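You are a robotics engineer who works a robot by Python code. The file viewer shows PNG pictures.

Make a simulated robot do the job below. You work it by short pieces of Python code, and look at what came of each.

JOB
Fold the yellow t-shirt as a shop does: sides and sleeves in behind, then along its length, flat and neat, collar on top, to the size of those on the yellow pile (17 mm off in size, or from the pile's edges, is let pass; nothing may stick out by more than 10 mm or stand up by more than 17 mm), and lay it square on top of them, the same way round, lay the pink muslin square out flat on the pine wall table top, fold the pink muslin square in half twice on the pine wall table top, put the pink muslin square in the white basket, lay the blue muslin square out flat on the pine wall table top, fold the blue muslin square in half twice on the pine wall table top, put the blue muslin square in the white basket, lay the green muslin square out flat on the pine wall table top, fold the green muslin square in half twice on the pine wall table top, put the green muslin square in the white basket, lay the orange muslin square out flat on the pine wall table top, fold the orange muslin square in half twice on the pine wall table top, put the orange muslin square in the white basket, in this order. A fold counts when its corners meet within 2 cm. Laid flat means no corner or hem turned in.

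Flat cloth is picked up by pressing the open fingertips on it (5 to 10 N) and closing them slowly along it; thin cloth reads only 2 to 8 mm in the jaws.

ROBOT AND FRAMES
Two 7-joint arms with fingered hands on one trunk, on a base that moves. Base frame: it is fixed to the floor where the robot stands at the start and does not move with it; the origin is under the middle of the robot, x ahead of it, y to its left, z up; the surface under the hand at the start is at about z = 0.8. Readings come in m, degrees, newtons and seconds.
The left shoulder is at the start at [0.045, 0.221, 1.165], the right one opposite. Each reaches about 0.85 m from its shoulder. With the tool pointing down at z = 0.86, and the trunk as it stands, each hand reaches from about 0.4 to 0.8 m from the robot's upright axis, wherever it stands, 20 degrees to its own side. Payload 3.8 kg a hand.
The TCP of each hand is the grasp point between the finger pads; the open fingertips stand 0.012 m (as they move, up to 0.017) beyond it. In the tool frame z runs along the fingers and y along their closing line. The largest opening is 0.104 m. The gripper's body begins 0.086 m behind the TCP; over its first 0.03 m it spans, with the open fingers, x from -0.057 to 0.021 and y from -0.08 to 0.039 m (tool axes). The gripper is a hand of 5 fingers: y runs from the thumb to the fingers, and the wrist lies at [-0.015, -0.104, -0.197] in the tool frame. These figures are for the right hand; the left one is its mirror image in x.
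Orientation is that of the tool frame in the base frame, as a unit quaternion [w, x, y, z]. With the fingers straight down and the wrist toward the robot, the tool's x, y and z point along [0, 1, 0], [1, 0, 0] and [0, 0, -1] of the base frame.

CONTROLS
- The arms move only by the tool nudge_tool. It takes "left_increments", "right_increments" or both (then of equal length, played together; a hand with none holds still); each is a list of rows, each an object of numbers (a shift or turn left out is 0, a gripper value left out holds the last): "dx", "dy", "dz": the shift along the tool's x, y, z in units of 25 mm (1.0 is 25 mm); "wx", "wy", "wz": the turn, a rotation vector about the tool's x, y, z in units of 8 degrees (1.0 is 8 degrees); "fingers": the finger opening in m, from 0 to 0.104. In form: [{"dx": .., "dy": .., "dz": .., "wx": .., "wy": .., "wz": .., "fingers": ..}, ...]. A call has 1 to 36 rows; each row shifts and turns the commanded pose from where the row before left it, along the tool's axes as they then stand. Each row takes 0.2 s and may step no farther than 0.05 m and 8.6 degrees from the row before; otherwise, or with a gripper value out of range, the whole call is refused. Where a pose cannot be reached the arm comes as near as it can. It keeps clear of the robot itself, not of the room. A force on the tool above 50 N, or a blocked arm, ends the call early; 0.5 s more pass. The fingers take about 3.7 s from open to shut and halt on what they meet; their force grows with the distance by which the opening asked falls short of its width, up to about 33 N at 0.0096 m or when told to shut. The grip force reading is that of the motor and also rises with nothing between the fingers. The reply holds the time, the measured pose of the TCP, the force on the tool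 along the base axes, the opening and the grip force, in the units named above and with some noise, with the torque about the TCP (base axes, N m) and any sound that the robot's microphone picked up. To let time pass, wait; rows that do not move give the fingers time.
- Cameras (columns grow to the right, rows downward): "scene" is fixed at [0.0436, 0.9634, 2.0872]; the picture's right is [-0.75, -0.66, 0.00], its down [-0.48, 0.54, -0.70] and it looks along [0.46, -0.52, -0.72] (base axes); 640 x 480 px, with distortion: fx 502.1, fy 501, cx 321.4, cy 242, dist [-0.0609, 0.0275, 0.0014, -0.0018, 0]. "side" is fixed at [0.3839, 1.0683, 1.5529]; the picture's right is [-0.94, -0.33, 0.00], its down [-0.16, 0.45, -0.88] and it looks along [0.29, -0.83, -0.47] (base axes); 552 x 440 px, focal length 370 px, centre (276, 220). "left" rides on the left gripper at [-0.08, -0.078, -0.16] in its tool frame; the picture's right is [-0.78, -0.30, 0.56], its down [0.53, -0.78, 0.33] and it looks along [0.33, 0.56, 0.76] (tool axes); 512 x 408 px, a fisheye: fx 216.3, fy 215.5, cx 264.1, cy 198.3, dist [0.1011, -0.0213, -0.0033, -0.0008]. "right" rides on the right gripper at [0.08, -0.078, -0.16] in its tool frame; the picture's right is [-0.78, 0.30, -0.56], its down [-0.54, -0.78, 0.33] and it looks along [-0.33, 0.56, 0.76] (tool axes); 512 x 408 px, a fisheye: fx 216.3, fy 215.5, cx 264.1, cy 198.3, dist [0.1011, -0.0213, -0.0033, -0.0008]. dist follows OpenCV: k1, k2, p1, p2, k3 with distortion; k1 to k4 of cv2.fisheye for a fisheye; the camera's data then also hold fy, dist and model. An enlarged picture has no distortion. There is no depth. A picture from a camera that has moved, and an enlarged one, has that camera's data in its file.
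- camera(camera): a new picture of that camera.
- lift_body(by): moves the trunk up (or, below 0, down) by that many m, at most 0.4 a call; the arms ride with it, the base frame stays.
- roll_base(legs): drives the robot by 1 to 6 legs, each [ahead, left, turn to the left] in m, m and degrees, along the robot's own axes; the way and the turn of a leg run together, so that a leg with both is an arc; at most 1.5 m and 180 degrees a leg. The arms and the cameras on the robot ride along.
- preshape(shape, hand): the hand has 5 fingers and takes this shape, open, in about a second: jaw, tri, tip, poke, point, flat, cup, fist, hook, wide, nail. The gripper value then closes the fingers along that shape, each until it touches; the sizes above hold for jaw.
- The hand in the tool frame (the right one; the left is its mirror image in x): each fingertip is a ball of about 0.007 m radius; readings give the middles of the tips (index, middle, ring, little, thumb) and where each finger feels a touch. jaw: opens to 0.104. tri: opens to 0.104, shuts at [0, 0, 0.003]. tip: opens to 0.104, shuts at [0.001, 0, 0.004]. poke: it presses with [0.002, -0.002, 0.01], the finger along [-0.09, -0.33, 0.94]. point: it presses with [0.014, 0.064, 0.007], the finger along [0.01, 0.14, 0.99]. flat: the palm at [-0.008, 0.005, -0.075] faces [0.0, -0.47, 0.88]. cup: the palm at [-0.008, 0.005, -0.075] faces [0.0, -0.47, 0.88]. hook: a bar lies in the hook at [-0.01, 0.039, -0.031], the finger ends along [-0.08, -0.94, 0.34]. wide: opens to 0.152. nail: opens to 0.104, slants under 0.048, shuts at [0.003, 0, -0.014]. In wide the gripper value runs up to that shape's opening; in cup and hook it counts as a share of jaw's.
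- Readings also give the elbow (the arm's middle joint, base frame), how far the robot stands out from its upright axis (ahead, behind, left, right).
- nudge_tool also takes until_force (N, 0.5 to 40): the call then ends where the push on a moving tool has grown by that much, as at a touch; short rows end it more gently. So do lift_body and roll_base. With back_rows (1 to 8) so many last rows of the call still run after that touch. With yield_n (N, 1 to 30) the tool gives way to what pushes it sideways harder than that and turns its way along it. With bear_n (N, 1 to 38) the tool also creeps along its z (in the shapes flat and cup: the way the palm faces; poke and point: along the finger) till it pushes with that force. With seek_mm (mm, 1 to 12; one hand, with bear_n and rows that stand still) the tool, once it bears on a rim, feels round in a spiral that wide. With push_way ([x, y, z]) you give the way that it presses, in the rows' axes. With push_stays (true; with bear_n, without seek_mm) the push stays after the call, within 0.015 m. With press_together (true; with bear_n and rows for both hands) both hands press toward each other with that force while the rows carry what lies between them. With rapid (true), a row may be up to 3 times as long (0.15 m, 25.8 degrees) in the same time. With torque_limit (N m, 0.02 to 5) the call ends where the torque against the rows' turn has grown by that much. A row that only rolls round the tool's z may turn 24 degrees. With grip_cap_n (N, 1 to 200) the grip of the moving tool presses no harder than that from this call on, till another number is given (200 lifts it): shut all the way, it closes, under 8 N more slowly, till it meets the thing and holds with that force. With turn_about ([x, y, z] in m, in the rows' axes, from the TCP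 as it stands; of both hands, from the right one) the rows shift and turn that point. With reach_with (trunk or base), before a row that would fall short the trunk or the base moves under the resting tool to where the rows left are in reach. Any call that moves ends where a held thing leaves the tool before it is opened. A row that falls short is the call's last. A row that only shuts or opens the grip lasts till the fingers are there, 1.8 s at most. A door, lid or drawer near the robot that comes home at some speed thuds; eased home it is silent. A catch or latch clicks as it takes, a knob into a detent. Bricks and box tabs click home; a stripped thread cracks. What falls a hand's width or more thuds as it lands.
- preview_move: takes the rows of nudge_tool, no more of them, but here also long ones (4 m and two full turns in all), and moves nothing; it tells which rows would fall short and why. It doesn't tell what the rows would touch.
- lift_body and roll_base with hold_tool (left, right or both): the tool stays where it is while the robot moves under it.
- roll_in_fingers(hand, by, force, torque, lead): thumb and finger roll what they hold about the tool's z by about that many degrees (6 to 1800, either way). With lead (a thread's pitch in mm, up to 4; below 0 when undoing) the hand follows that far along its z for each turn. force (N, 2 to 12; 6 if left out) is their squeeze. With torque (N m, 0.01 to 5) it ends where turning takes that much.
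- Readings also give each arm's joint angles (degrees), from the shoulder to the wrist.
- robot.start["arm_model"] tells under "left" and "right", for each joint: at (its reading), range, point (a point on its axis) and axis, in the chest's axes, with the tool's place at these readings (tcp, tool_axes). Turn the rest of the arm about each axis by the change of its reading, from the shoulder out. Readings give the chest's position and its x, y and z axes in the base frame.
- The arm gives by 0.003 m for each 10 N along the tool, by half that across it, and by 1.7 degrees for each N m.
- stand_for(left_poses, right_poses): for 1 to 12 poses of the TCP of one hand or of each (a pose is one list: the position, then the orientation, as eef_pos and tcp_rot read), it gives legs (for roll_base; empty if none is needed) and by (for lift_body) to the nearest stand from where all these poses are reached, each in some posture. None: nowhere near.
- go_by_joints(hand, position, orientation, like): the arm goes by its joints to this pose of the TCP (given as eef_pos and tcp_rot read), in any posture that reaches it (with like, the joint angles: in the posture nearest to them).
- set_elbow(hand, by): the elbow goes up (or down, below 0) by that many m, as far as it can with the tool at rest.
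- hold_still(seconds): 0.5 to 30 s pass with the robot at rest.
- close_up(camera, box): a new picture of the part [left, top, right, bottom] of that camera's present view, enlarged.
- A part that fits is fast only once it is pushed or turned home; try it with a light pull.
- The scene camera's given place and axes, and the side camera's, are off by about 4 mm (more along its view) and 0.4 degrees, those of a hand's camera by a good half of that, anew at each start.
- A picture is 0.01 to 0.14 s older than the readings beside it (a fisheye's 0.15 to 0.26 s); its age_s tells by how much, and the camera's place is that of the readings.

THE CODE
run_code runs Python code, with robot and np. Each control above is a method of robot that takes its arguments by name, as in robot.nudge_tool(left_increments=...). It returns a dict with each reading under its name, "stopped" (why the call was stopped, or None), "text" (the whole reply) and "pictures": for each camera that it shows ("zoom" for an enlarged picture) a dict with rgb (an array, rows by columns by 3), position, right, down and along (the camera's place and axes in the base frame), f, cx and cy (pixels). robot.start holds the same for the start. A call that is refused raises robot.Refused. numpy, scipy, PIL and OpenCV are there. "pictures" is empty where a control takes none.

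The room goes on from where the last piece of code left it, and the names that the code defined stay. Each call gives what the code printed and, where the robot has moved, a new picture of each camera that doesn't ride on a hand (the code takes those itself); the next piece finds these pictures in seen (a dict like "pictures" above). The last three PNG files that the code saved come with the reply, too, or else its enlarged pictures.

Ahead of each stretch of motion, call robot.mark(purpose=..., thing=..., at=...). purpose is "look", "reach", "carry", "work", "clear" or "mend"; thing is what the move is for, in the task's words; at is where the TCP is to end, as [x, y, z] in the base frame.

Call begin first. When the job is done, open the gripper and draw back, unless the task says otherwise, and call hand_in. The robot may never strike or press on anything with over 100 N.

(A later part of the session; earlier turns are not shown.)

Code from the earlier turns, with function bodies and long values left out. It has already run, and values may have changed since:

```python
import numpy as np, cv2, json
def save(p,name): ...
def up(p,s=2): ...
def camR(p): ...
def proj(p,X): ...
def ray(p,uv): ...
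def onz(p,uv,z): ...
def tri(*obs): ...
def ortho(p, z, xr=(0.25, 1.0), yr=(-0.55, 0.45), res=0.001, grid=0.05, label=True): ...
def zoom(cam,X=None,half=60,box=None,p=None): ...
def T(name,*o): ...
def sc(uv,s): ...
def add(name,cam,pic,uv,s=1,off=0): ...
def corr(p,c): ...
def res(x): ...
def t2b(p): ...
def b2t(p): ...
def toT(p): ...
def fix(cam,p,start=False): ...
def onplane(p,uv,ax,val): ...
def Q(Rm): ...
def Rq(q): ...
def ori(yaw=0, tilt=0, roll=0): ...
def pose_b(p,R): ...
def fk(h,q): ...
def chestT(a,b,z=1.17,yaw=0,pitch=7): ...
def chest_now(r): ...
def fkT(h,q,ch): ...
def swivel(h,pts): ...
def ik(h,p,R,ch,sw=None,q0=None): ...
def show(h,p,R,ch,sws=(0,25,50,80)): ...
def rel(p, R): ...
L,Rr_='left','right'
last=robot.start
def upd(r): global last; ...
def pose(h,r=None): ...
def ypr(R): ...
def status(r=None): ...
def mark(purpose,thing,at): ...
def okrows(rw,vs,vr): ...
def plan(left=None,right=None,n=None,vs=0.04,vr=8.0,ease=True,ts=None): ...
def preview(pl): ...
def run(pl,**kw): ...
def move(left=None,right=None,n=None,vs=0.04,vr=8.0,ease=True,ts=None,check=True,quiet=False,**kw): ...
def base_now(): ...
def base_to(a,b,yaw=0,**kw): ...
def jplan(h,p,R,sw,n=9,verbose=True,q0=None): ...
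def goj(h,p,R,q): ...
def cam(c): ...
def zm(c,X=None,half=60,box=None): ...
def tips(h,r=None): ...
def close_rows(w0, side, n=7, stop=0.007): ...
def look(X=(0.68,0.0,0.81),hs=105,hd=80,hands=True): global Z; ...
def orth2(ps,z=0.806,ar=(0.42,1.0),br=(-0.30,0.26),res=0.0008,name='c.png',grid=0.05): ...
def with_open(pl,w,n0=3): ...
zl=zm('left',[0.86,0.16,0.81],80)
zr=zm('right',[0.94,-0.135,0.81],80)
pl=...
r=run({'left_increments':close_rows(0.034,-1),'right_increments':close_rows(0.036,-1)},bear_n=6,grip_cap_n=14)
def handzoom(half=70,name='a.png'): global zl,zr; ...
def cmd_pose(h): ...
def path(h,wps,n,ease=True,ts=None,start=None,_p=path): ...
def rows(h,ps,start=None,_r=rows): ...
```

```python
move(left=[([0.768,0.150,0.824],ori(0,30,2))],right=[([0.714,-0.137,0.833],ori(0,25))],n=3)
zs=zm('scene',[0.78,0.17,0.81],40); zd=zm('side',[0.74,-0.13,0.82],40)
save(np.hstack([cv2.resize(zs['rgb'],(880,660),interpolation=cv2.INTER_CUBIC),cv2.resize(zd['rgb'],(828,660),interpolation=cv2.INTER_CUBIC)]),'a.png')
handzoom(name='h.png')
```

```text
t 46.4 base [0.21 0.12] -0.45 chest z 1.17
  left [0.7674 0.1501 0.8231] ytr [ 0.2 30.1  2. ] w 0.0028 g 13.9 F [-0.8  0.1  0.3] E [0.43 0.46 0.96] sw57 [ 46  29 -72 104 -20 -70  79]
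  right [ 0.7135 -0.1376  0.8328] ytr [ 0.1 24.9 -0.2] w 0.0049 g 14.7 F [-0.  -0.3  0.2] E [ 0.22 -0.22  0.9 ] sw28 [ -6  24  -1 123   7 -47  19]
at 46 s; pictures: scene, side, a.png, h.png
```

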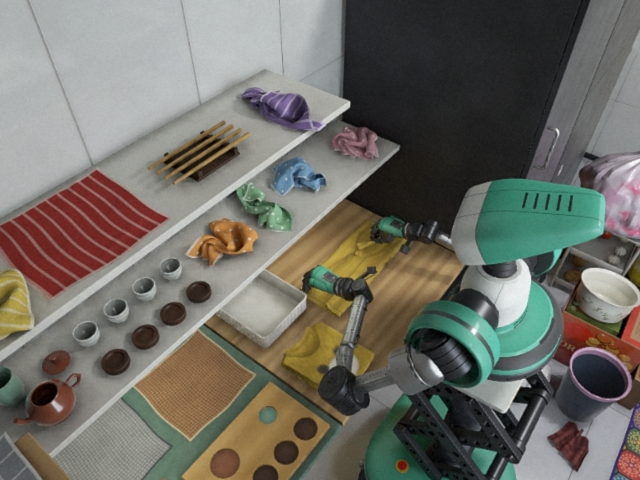

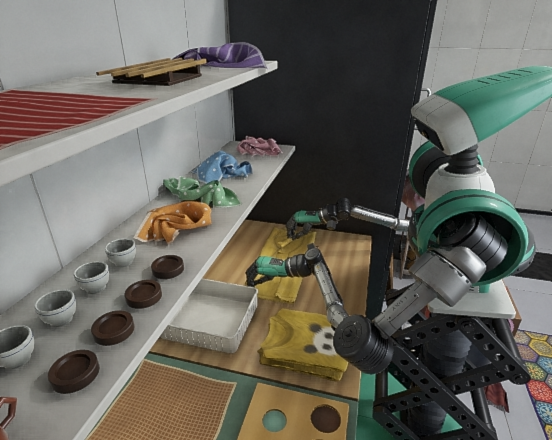

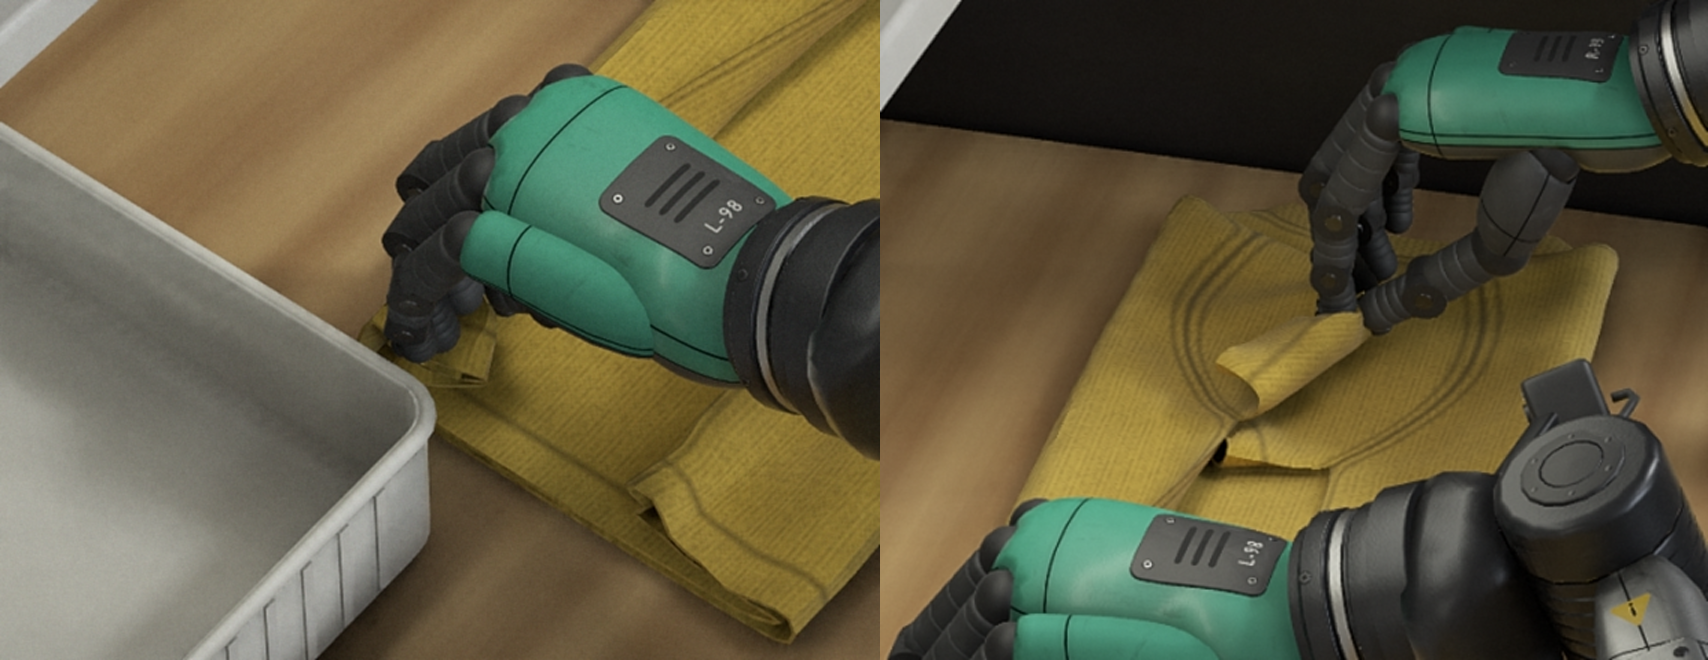

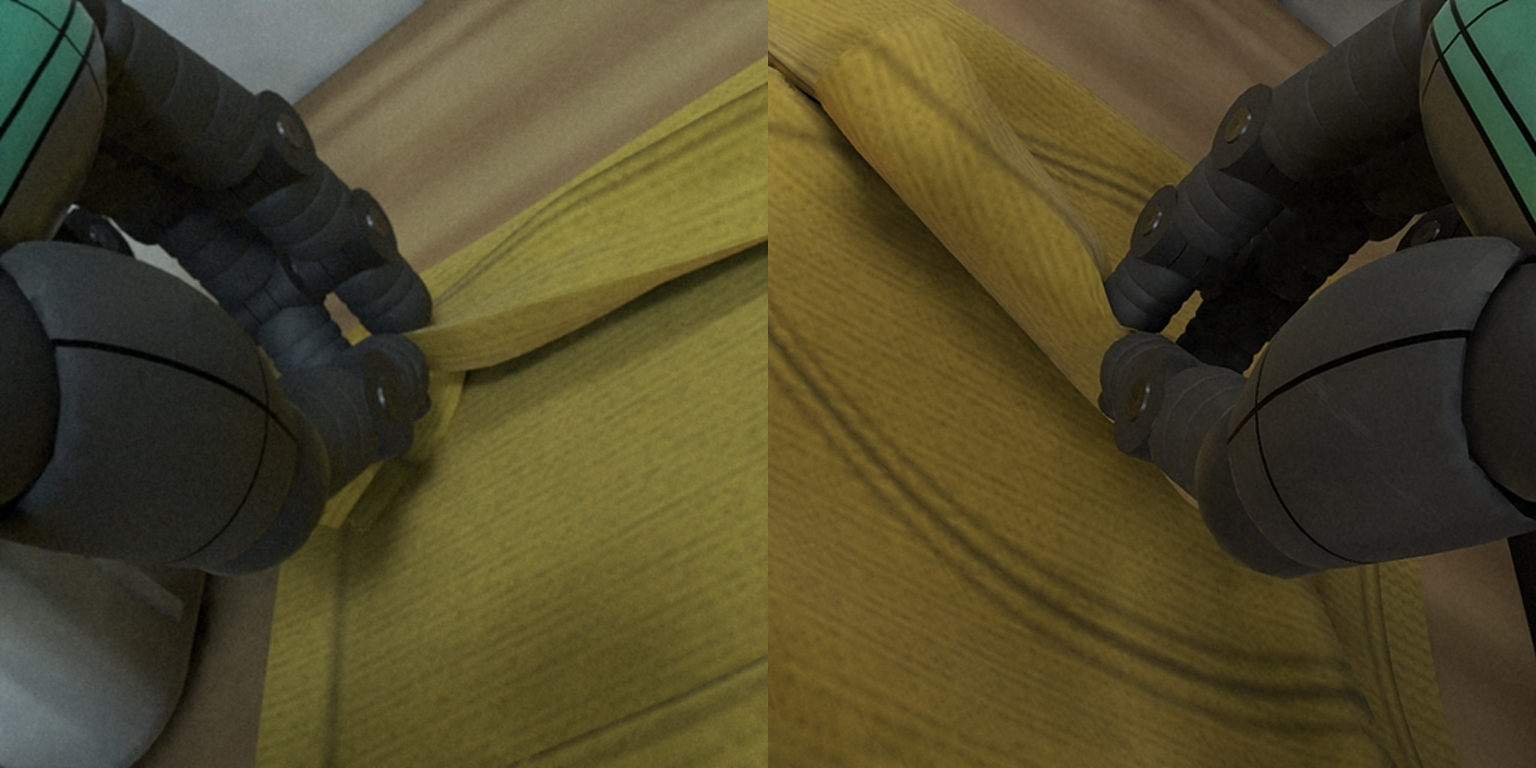

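```python
mark('clear','yellow t-shirt',[0.74,-0.13,0.835])
move(left=[([0.775,0.150,0.831],ori(0,22,2),0.022),([0.790,0.152,0.838],ori(0,4,0),0.048),([0.792,0.153,0.830],ori(0,-10,-2),0.05)],
     right=[([0.720,-0.137,0.840],ori(0,18),0.022),([0.738,-0.130,0.848],ori(0,3,3),0.048),([0.745,-0.125,0.838],ori(0,-10,5),0.05)],ts=[0.35,0.72,1],n=11,ease=False)
look(); orth2([Z['scene'],Z['left'],Z['right']],ar=(0.55,0.95),res=0.0009)
```

```text
t 49.3 base [0.21 0.12] -0.45 chest z 1.171
  left [0.7915 0.1523 0.8314] ytr [ -0.3 -10.1  -2.2] w 0.0486 g 0.1 F [0.  0.  0.1] E [0.49 0.41 1.01] sw54 [ 60  19 -59  81  34 -80  50]
  right [ 0.7454 -0.1244  0.838 ] ytr [-0.2 -9.8  5.2] w 0.0483 g 0.1 F [ 0.1 -0.4  0.2] E [ 0.38 -0.22  0.93] sw27 [ 28  24 -10 100  27 -89  15]
at 49 s; pictures: scene, side, a.png, b.png, c.png
```

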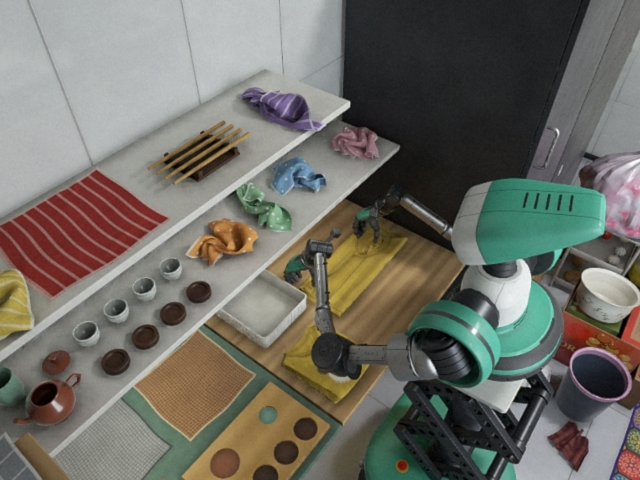

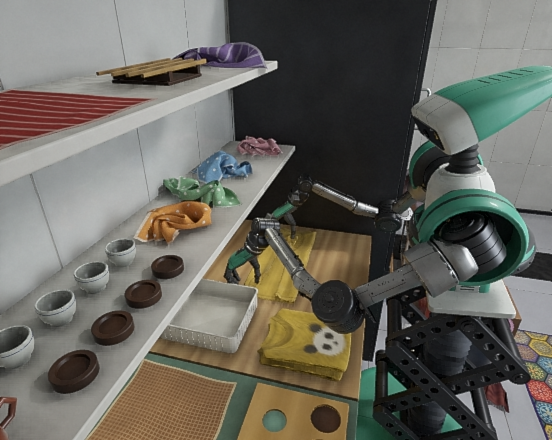

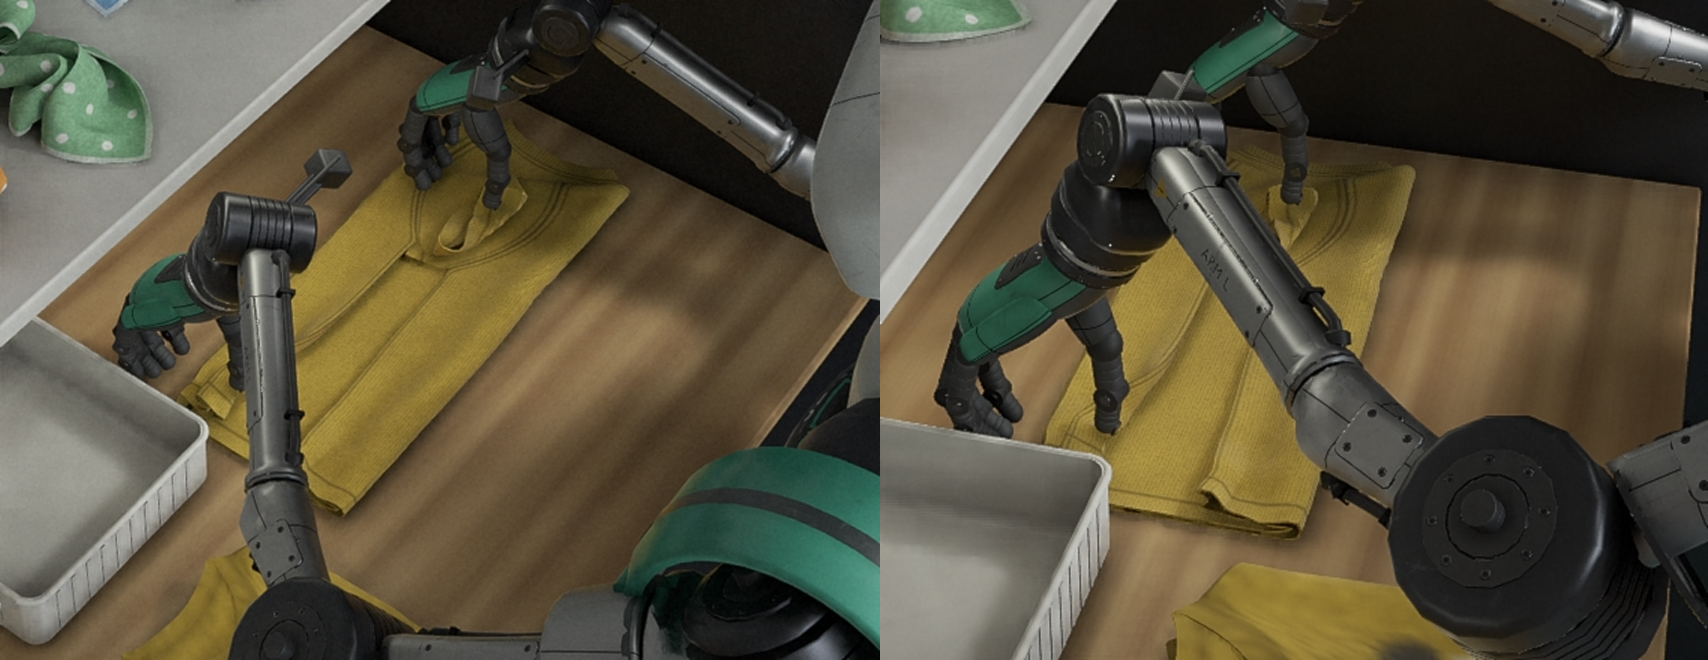

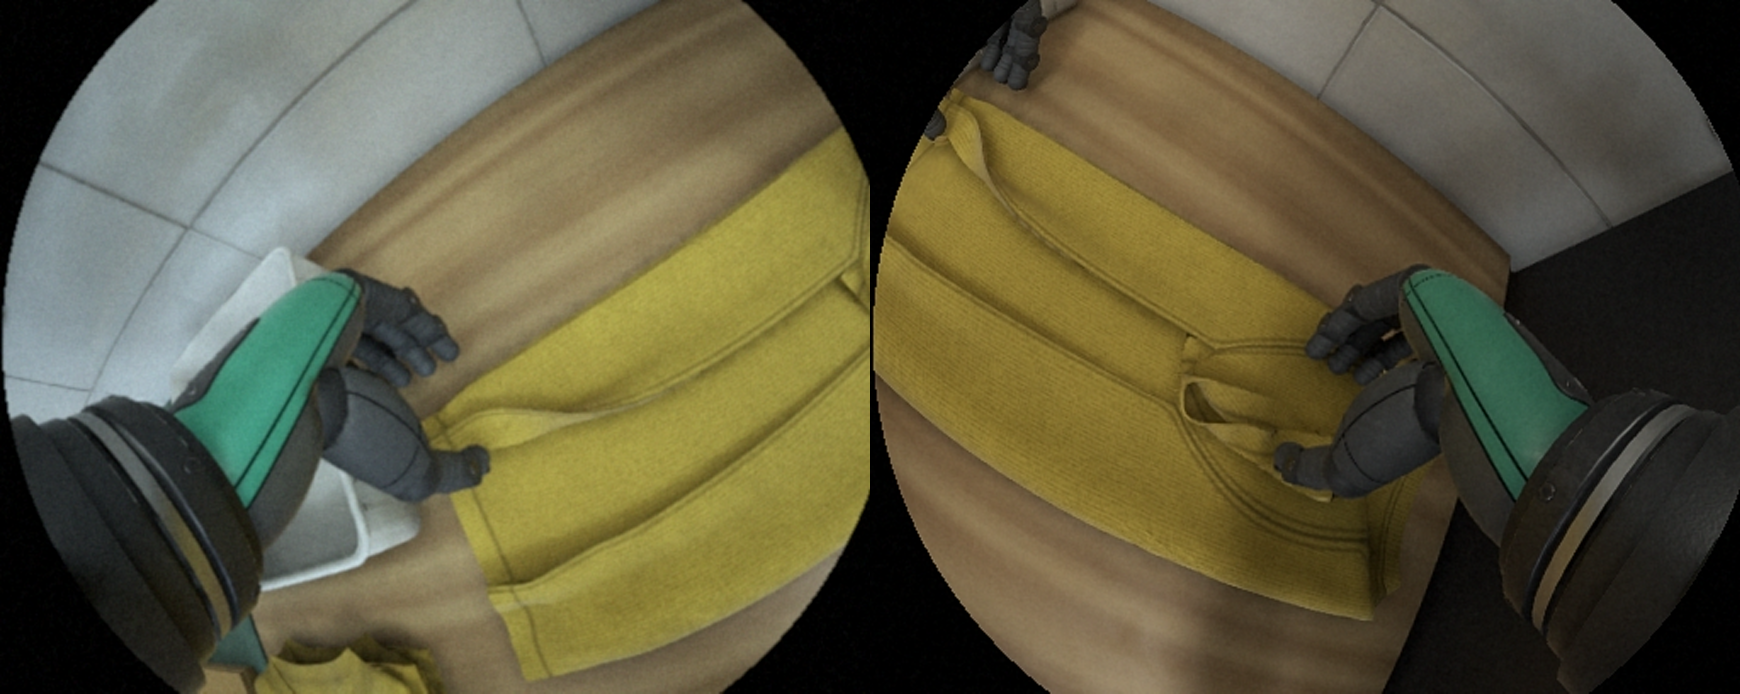

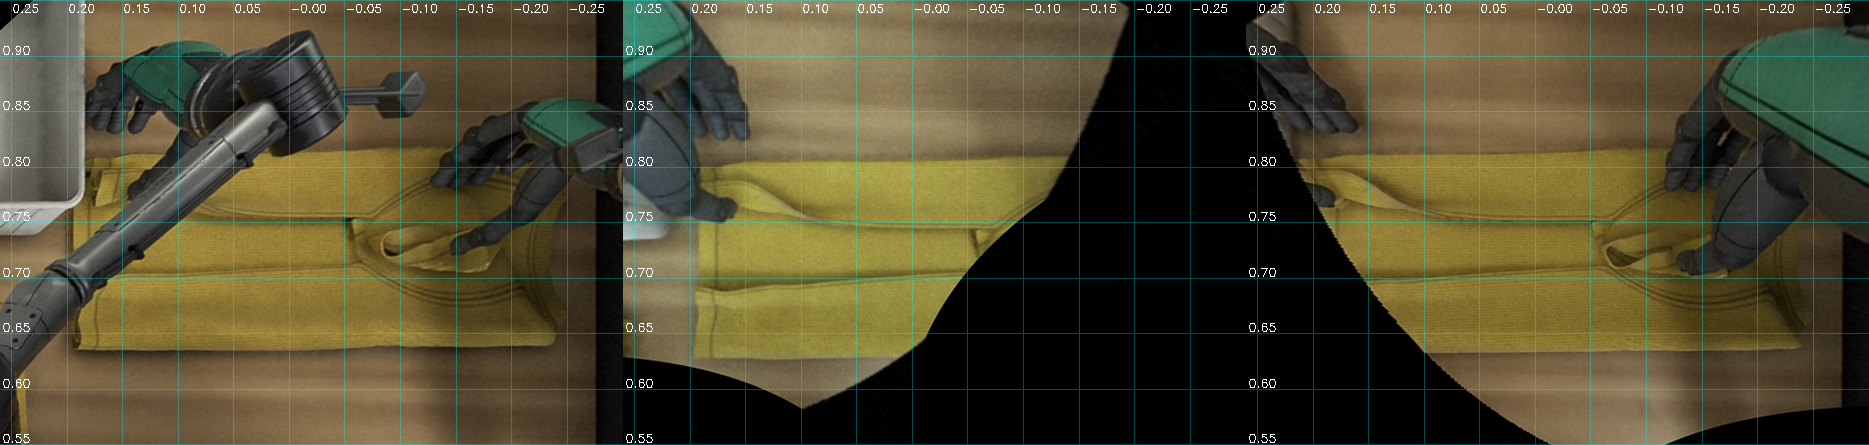

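```python
mark('work','yellow t-shirt',[0.625,-0.128,0.832])
move(left=[([0.782,0.156,0.825],ori(0,-10,-4)),([0.74,0.157,0.8245],ori(0,-10,-4)),([0.700,0.157,0.8245],ori(0,-10,-4))],
     right=[([0.730,-0.127,0.8325],ori(0,-10,5)),([0.68,-0.128,0.8315],ori(0,-10,5)),([0.622,-0.128,0.830],ori(0,-10,5))],ts=[0.15,0.55,1],n=11)
look(); orth2([Z['scene'],Z['left'],Z['right']],ar=(0.55,0.95),res=0.0009)
```

```text
STOPPED stopped in row 8 (right hand): the arm was blocked (forearm on something outside); the commanded pose is now the measured one
t 52.1 base [0.21  0.119] -0.45 chest z 1.17
  left [0.7386 0.1586 0.824 ] ytr [ -0.2 -10.1  -3.8] w 0.049 g 0.1 F [ 0.1 -0.1 -0.1] E [0.47 0.44 0.99] sw55 [ 54  26 -59  96  33 -83  56]
  right [ 0.6781 -0.1248  0.8318] ytr [ -0.1 -10.2   4.8] w 0.0483 g 0.1 F [-0.2 -0.1  0.1] E [ 0.32 -0.22  0.9 ] sw26 [ 15  24  -3 116  26 -92  15]
at 53 s; hardest press of base, trunk or arm so far: 34 N; pictures: scene, side, a.png, b.png, c.png
```

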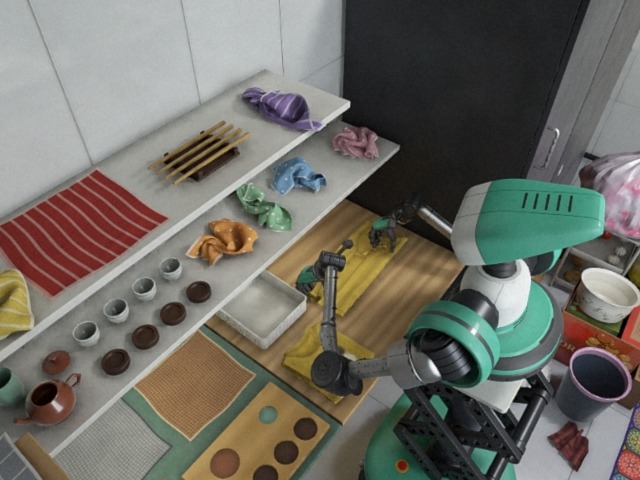

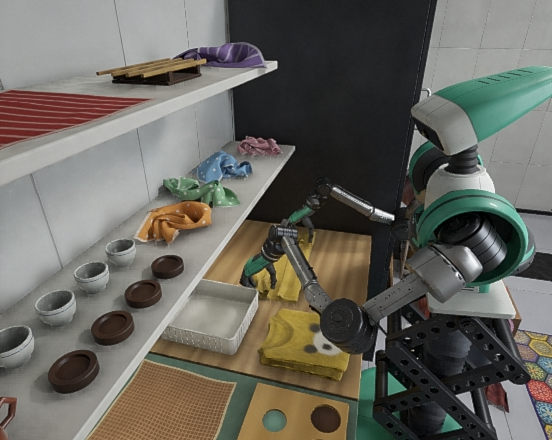

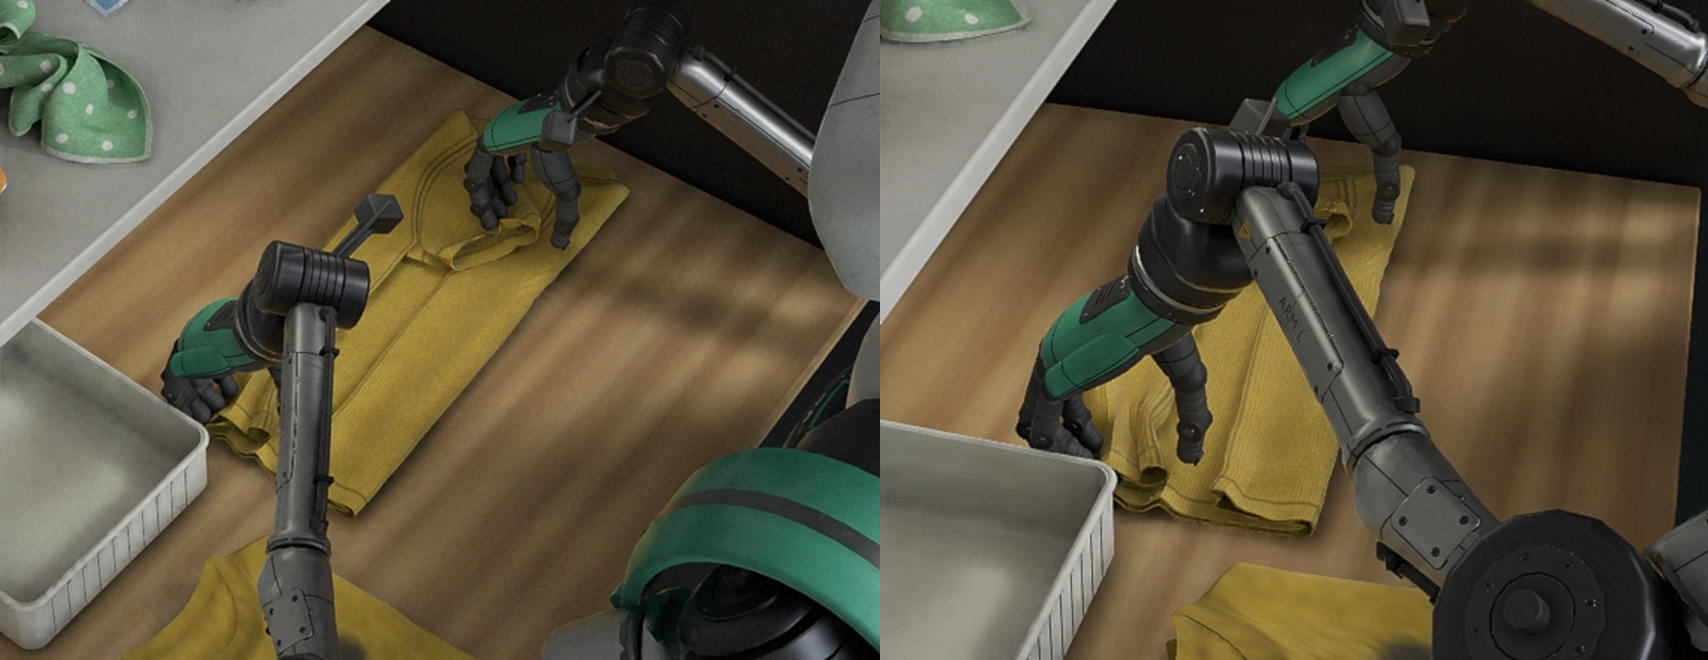

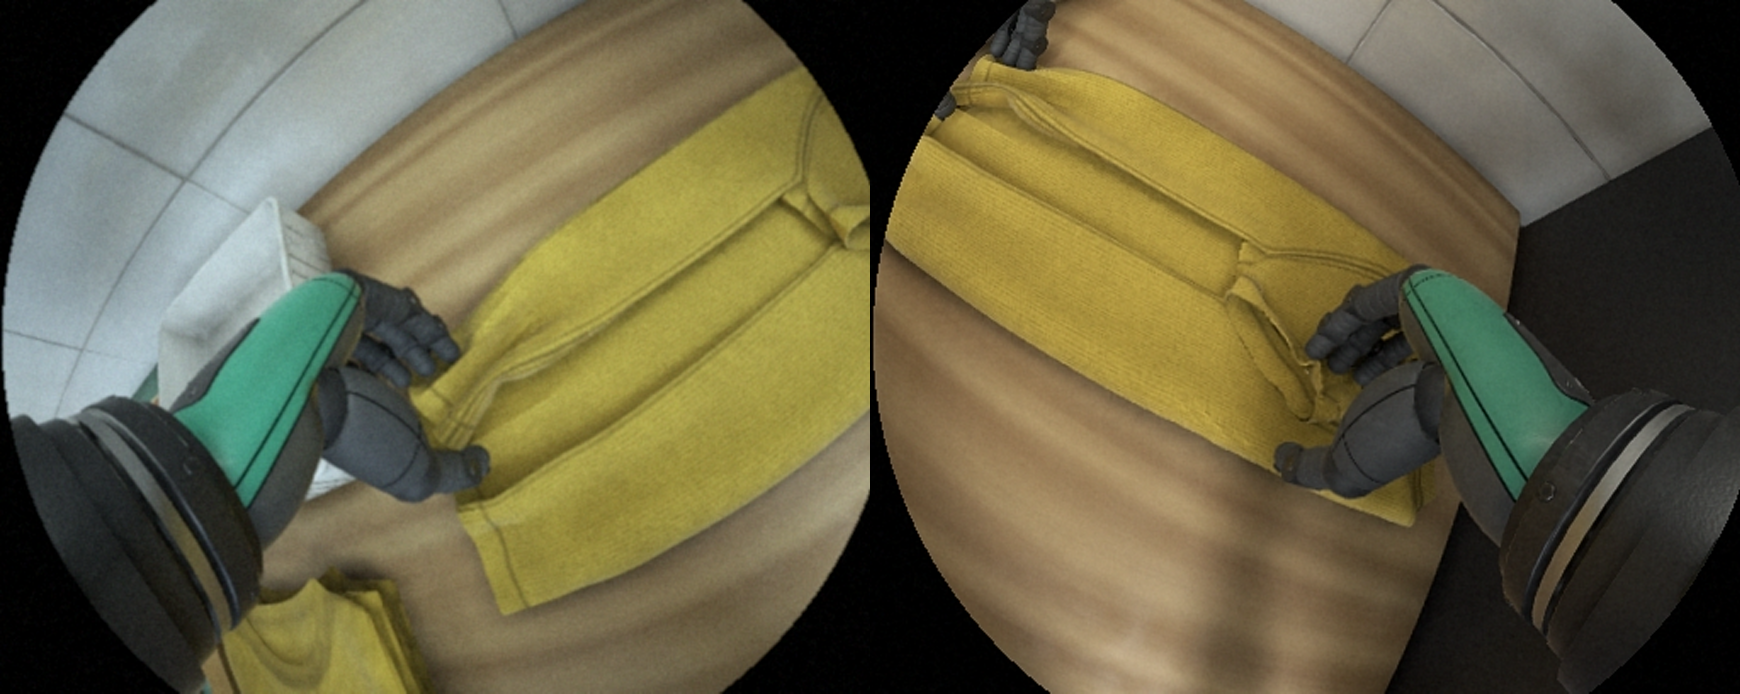

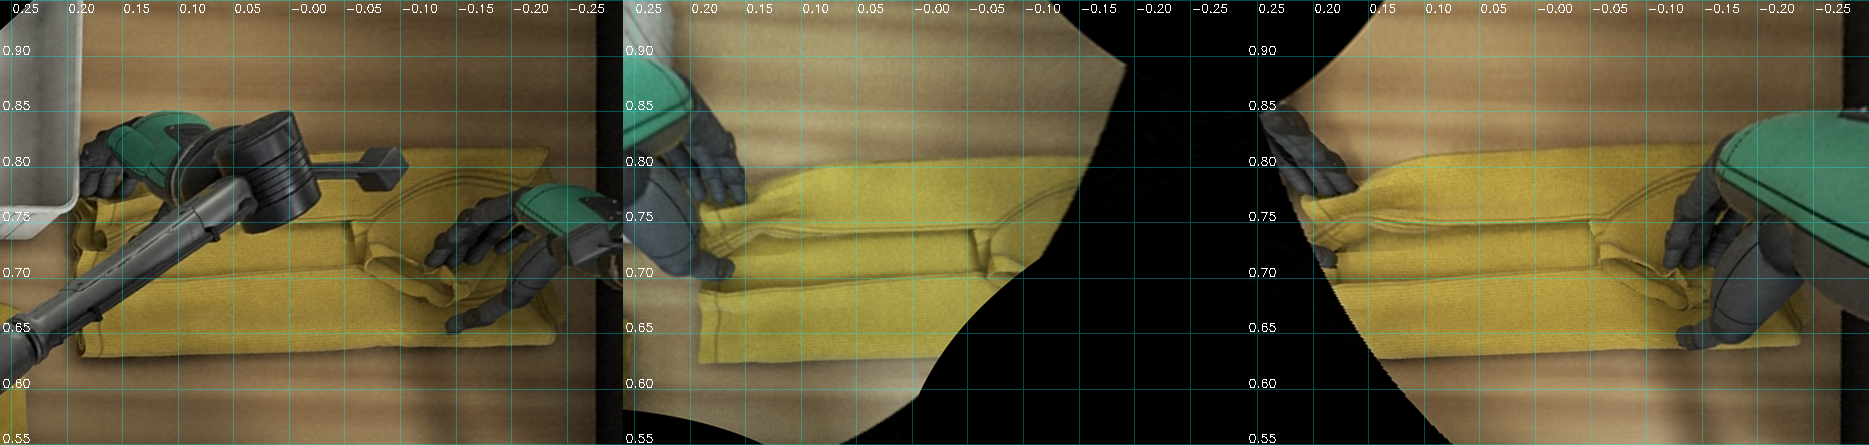

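```python
def pair(a,b,name='a.png',H=660):
    ims=[cv2.resize(p['rgb'],(int(p['rgb'].shape[1]*H/p['rgb'].shape[0]),H),interpolation=cv2.INTER_CUBIC) for p in(a,b)]
    save(np.hstack(ims),name)
zs=zm('scene',[0.74,0.16,0.81],42); zd=zm('side',[0.73,0.17,0.81],36); pair(zs,zd)
zl=zm('left',[0.75,0.13,0.81],85); zr=zm('right',[0.70,-0.10,0.815],70); pair(zl,zr,'b.png',800)
print(last['stands out'])
```

```text
[0.6, 0.38, 0.4, 0.4]
at 53 s; hardest press of base, trunk or arm so far: 34 N; pictures: a.png, b.png
```

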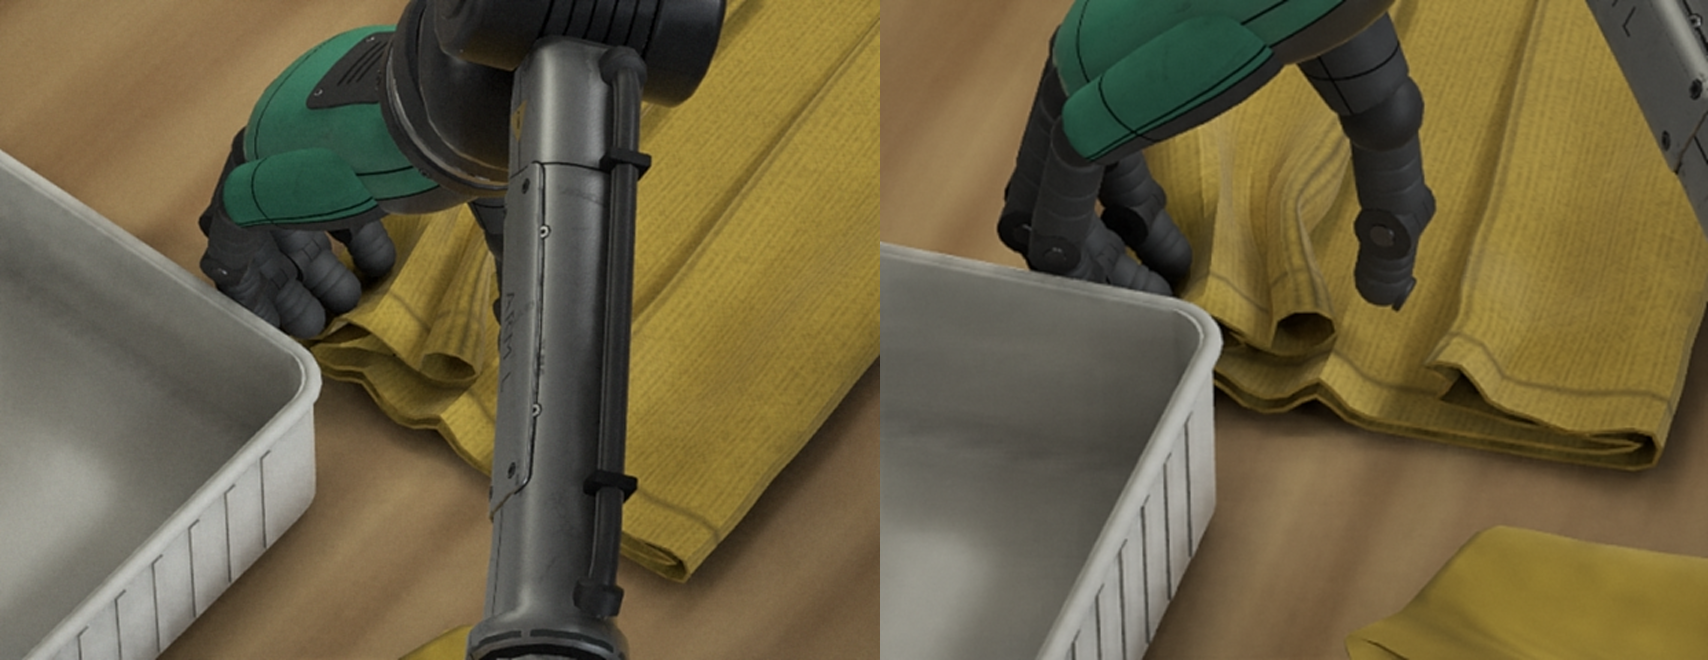

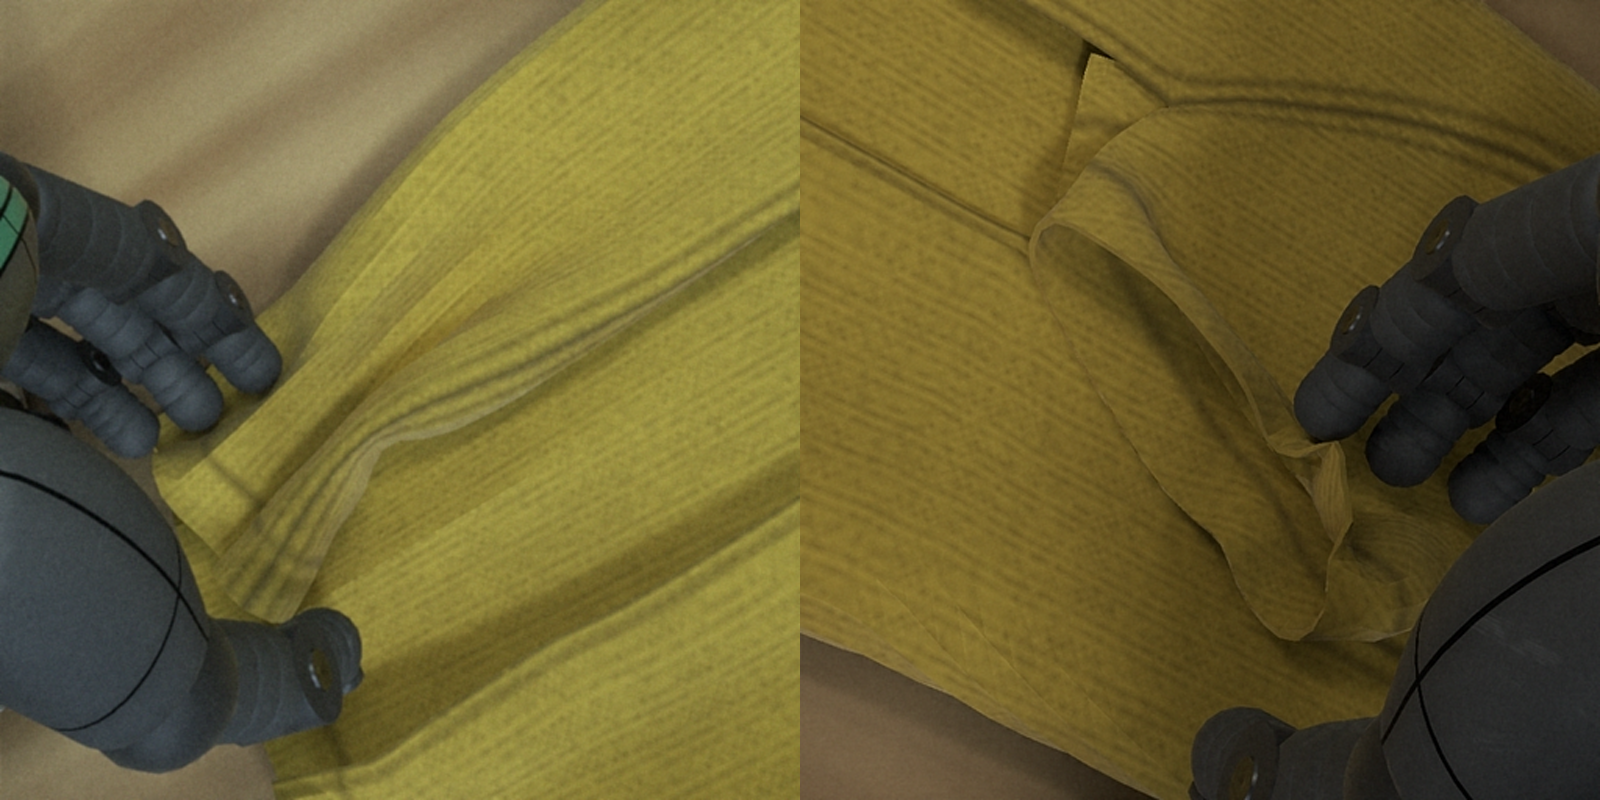

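```python
mark('mend','yellow t-shirt',[0.775,0.153,0.822])
p0,_=pose(L)
pl=plan(left=[([p0[0]+0.002,0.156,0.8195],ori(0,-10,-4))],n=2)
r=run(pl); print(b2t(r['left_force']))
move(left=[([0.772,0.155,0.8190],ori(0,-10,-4))],n=6)
zs=zm('scene',[0.74,0.16,0.81],42); zd=zm('side',[0.73,0.17,0.81],36); pair(zs,zd)
zl=zm('left',[0.75,0.13,0.81],95); save(np.hstack([up(zl,1.4)[:716],cv2.resize(ortho(cam('left'),0.803,(0.6,0.86),(-0.05,0.22),0.0004,0.02),(744,716))]),'b.png')
```

```text
[0.0152 0.1994 0.2   ]
t 54.8 base [0.21 0.12] -0.45 chest z 1.17
  left [0.7716 0.1555 0.8182] ytr [ 0.3 -9.9 -4. ] w 0.0486 g 0.1 F [-0.  -0.2 -0.1] E [0.48 0.42 1.  ] sw54 [ 57  22 -58  87  33 -79  53]
  right [ 0.6783 -0.1259  0.8311] ytr [ -0.1 -10.2   4.8] w 0.0483 g 0.1 F [-0.3 -0.1  0.1] E [ 0.32 -0.22  0.9 ] sw26 [ 15  24  -3 116  26 -92  15]
at 55 s; hardest press of base, trunk or arm so far: 34 N; pictures: scene, side, a.png, b.png
```

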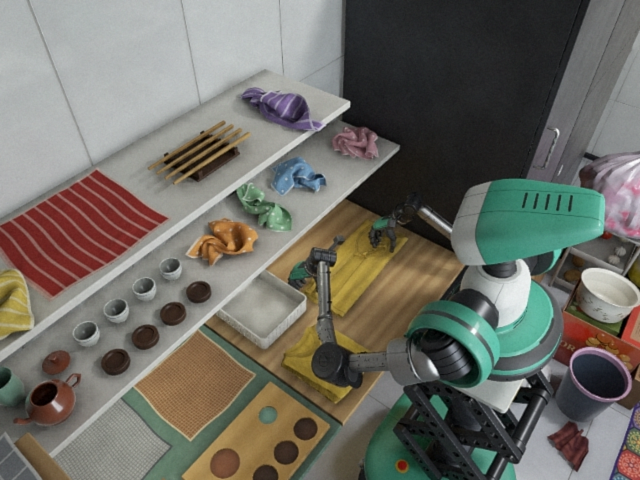

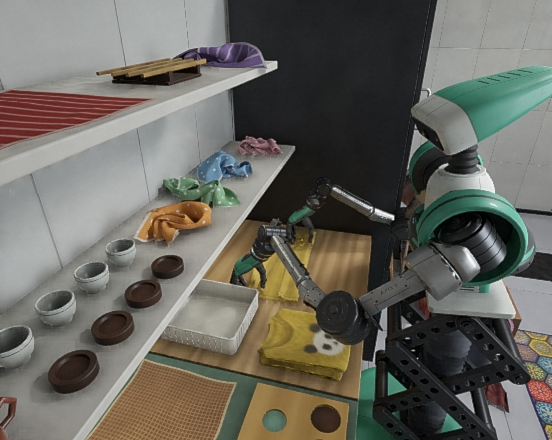

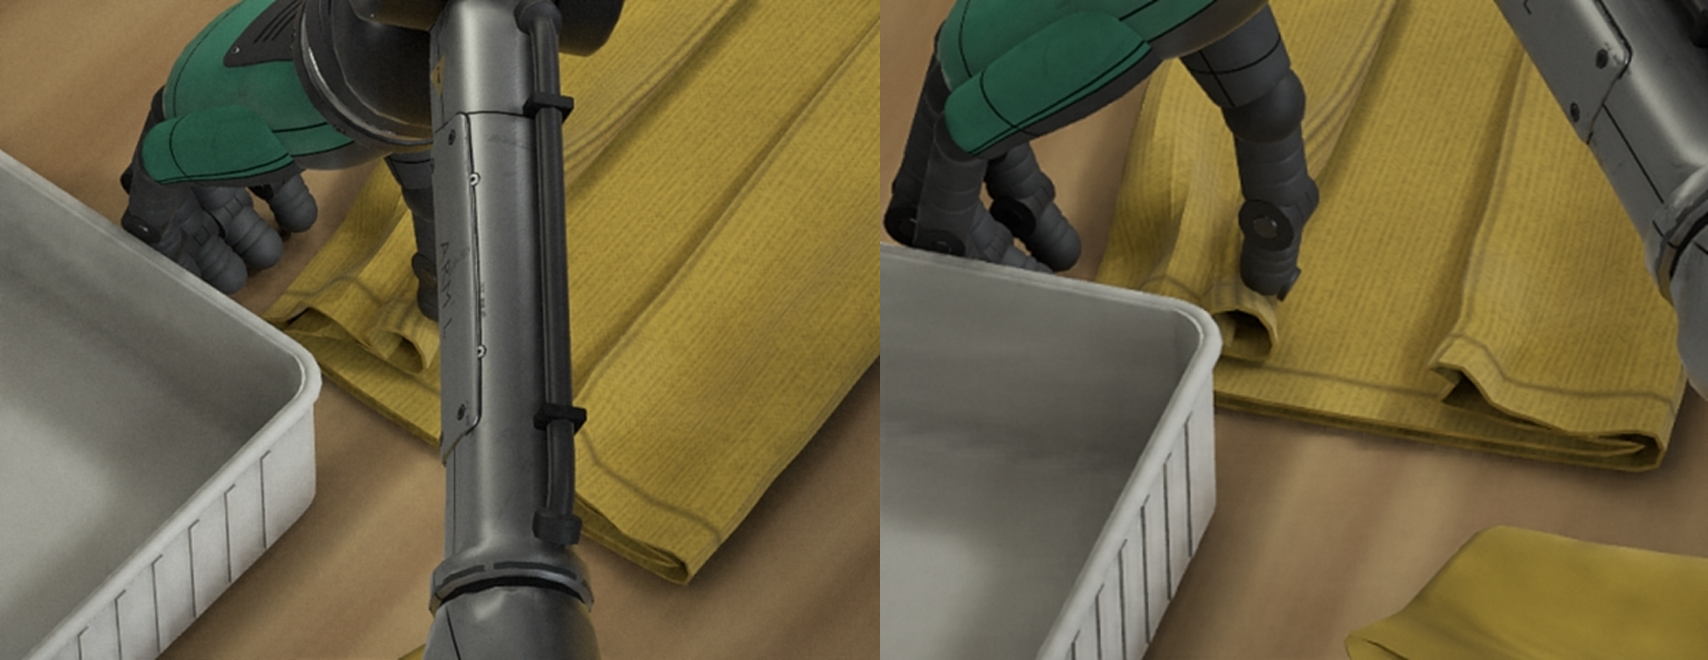

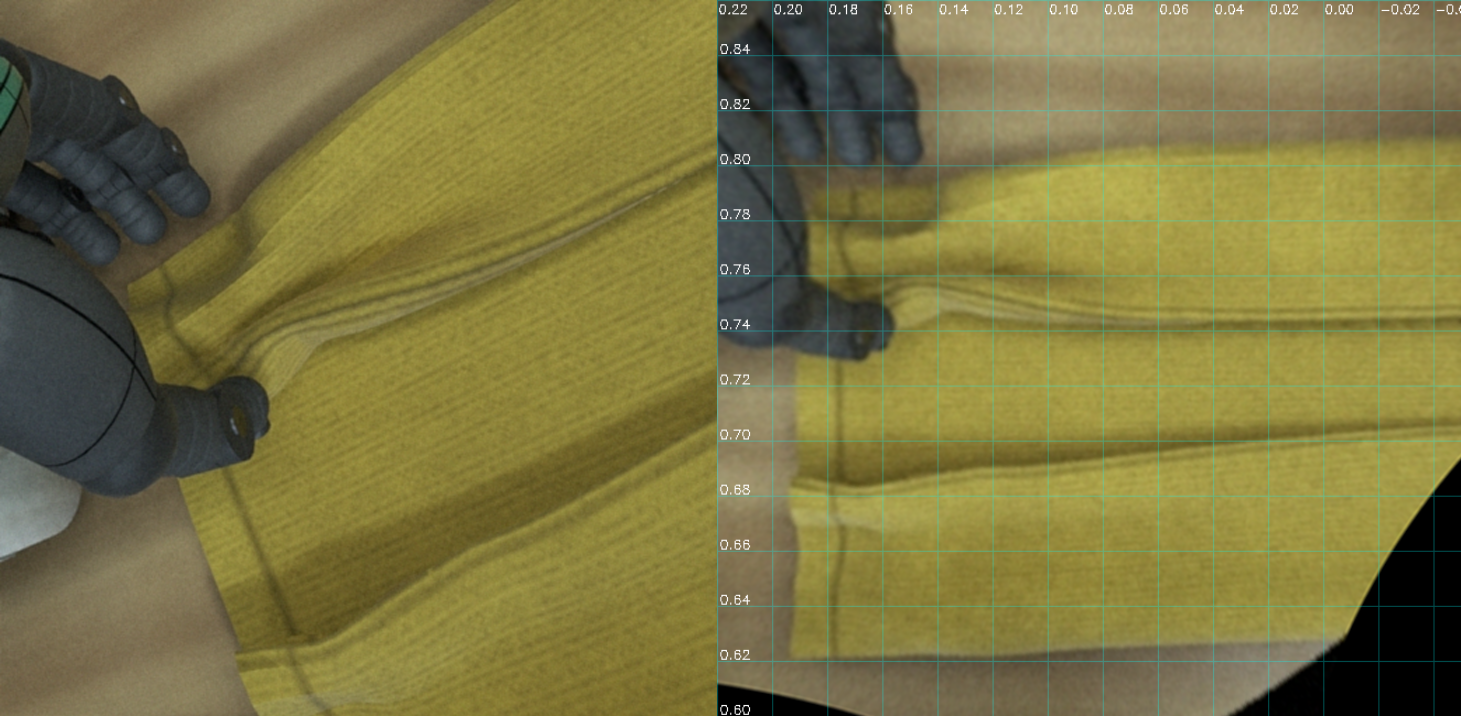

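```python
mark('clear','yellow t-shirt',[0.75,0.12,0.88])
move(left=[([0.771,0.154,0.84],ori(0,-8,-2)),([0.755,0.125,0.885],ori(0,0,0))],n=5,quiet=True)
mark('work','yellow t-shirt',[0.615,-0.115,0.831])
base_to(0.147,0.131,-0.3)
look(); orth2([Z['scene'],Z['left'],Z['right']],ar=(0.55,0.95),res=0.0009)
```

```text
t 60.8 base [0.15 0.13] -0.25 chest z 1.17
  left [0.6903 0.1359 0.8869] ytr [0.1 0.3 0.3] w 0.0486 g 0.1 F [-0.2  0.1  0.1] E [0.43 0.43 1.01] sw54 [ 60  20 -61  98  23 -89  60]
  right [ 0.6142 -0.1147  0.8327] ytr [ -0.  -10.1   4.7] w 0.0483 g 0.0 F [-0.5 -0.3  0.2] E [ 0.26 -0.21  0.9 ] sw26 [ 15  24  -3 116  26 -92  15]
at 61 s; hardest press of base, trunk or arm so far: 34 N; pictures: scene, side, a.png, b.png, c.png
```

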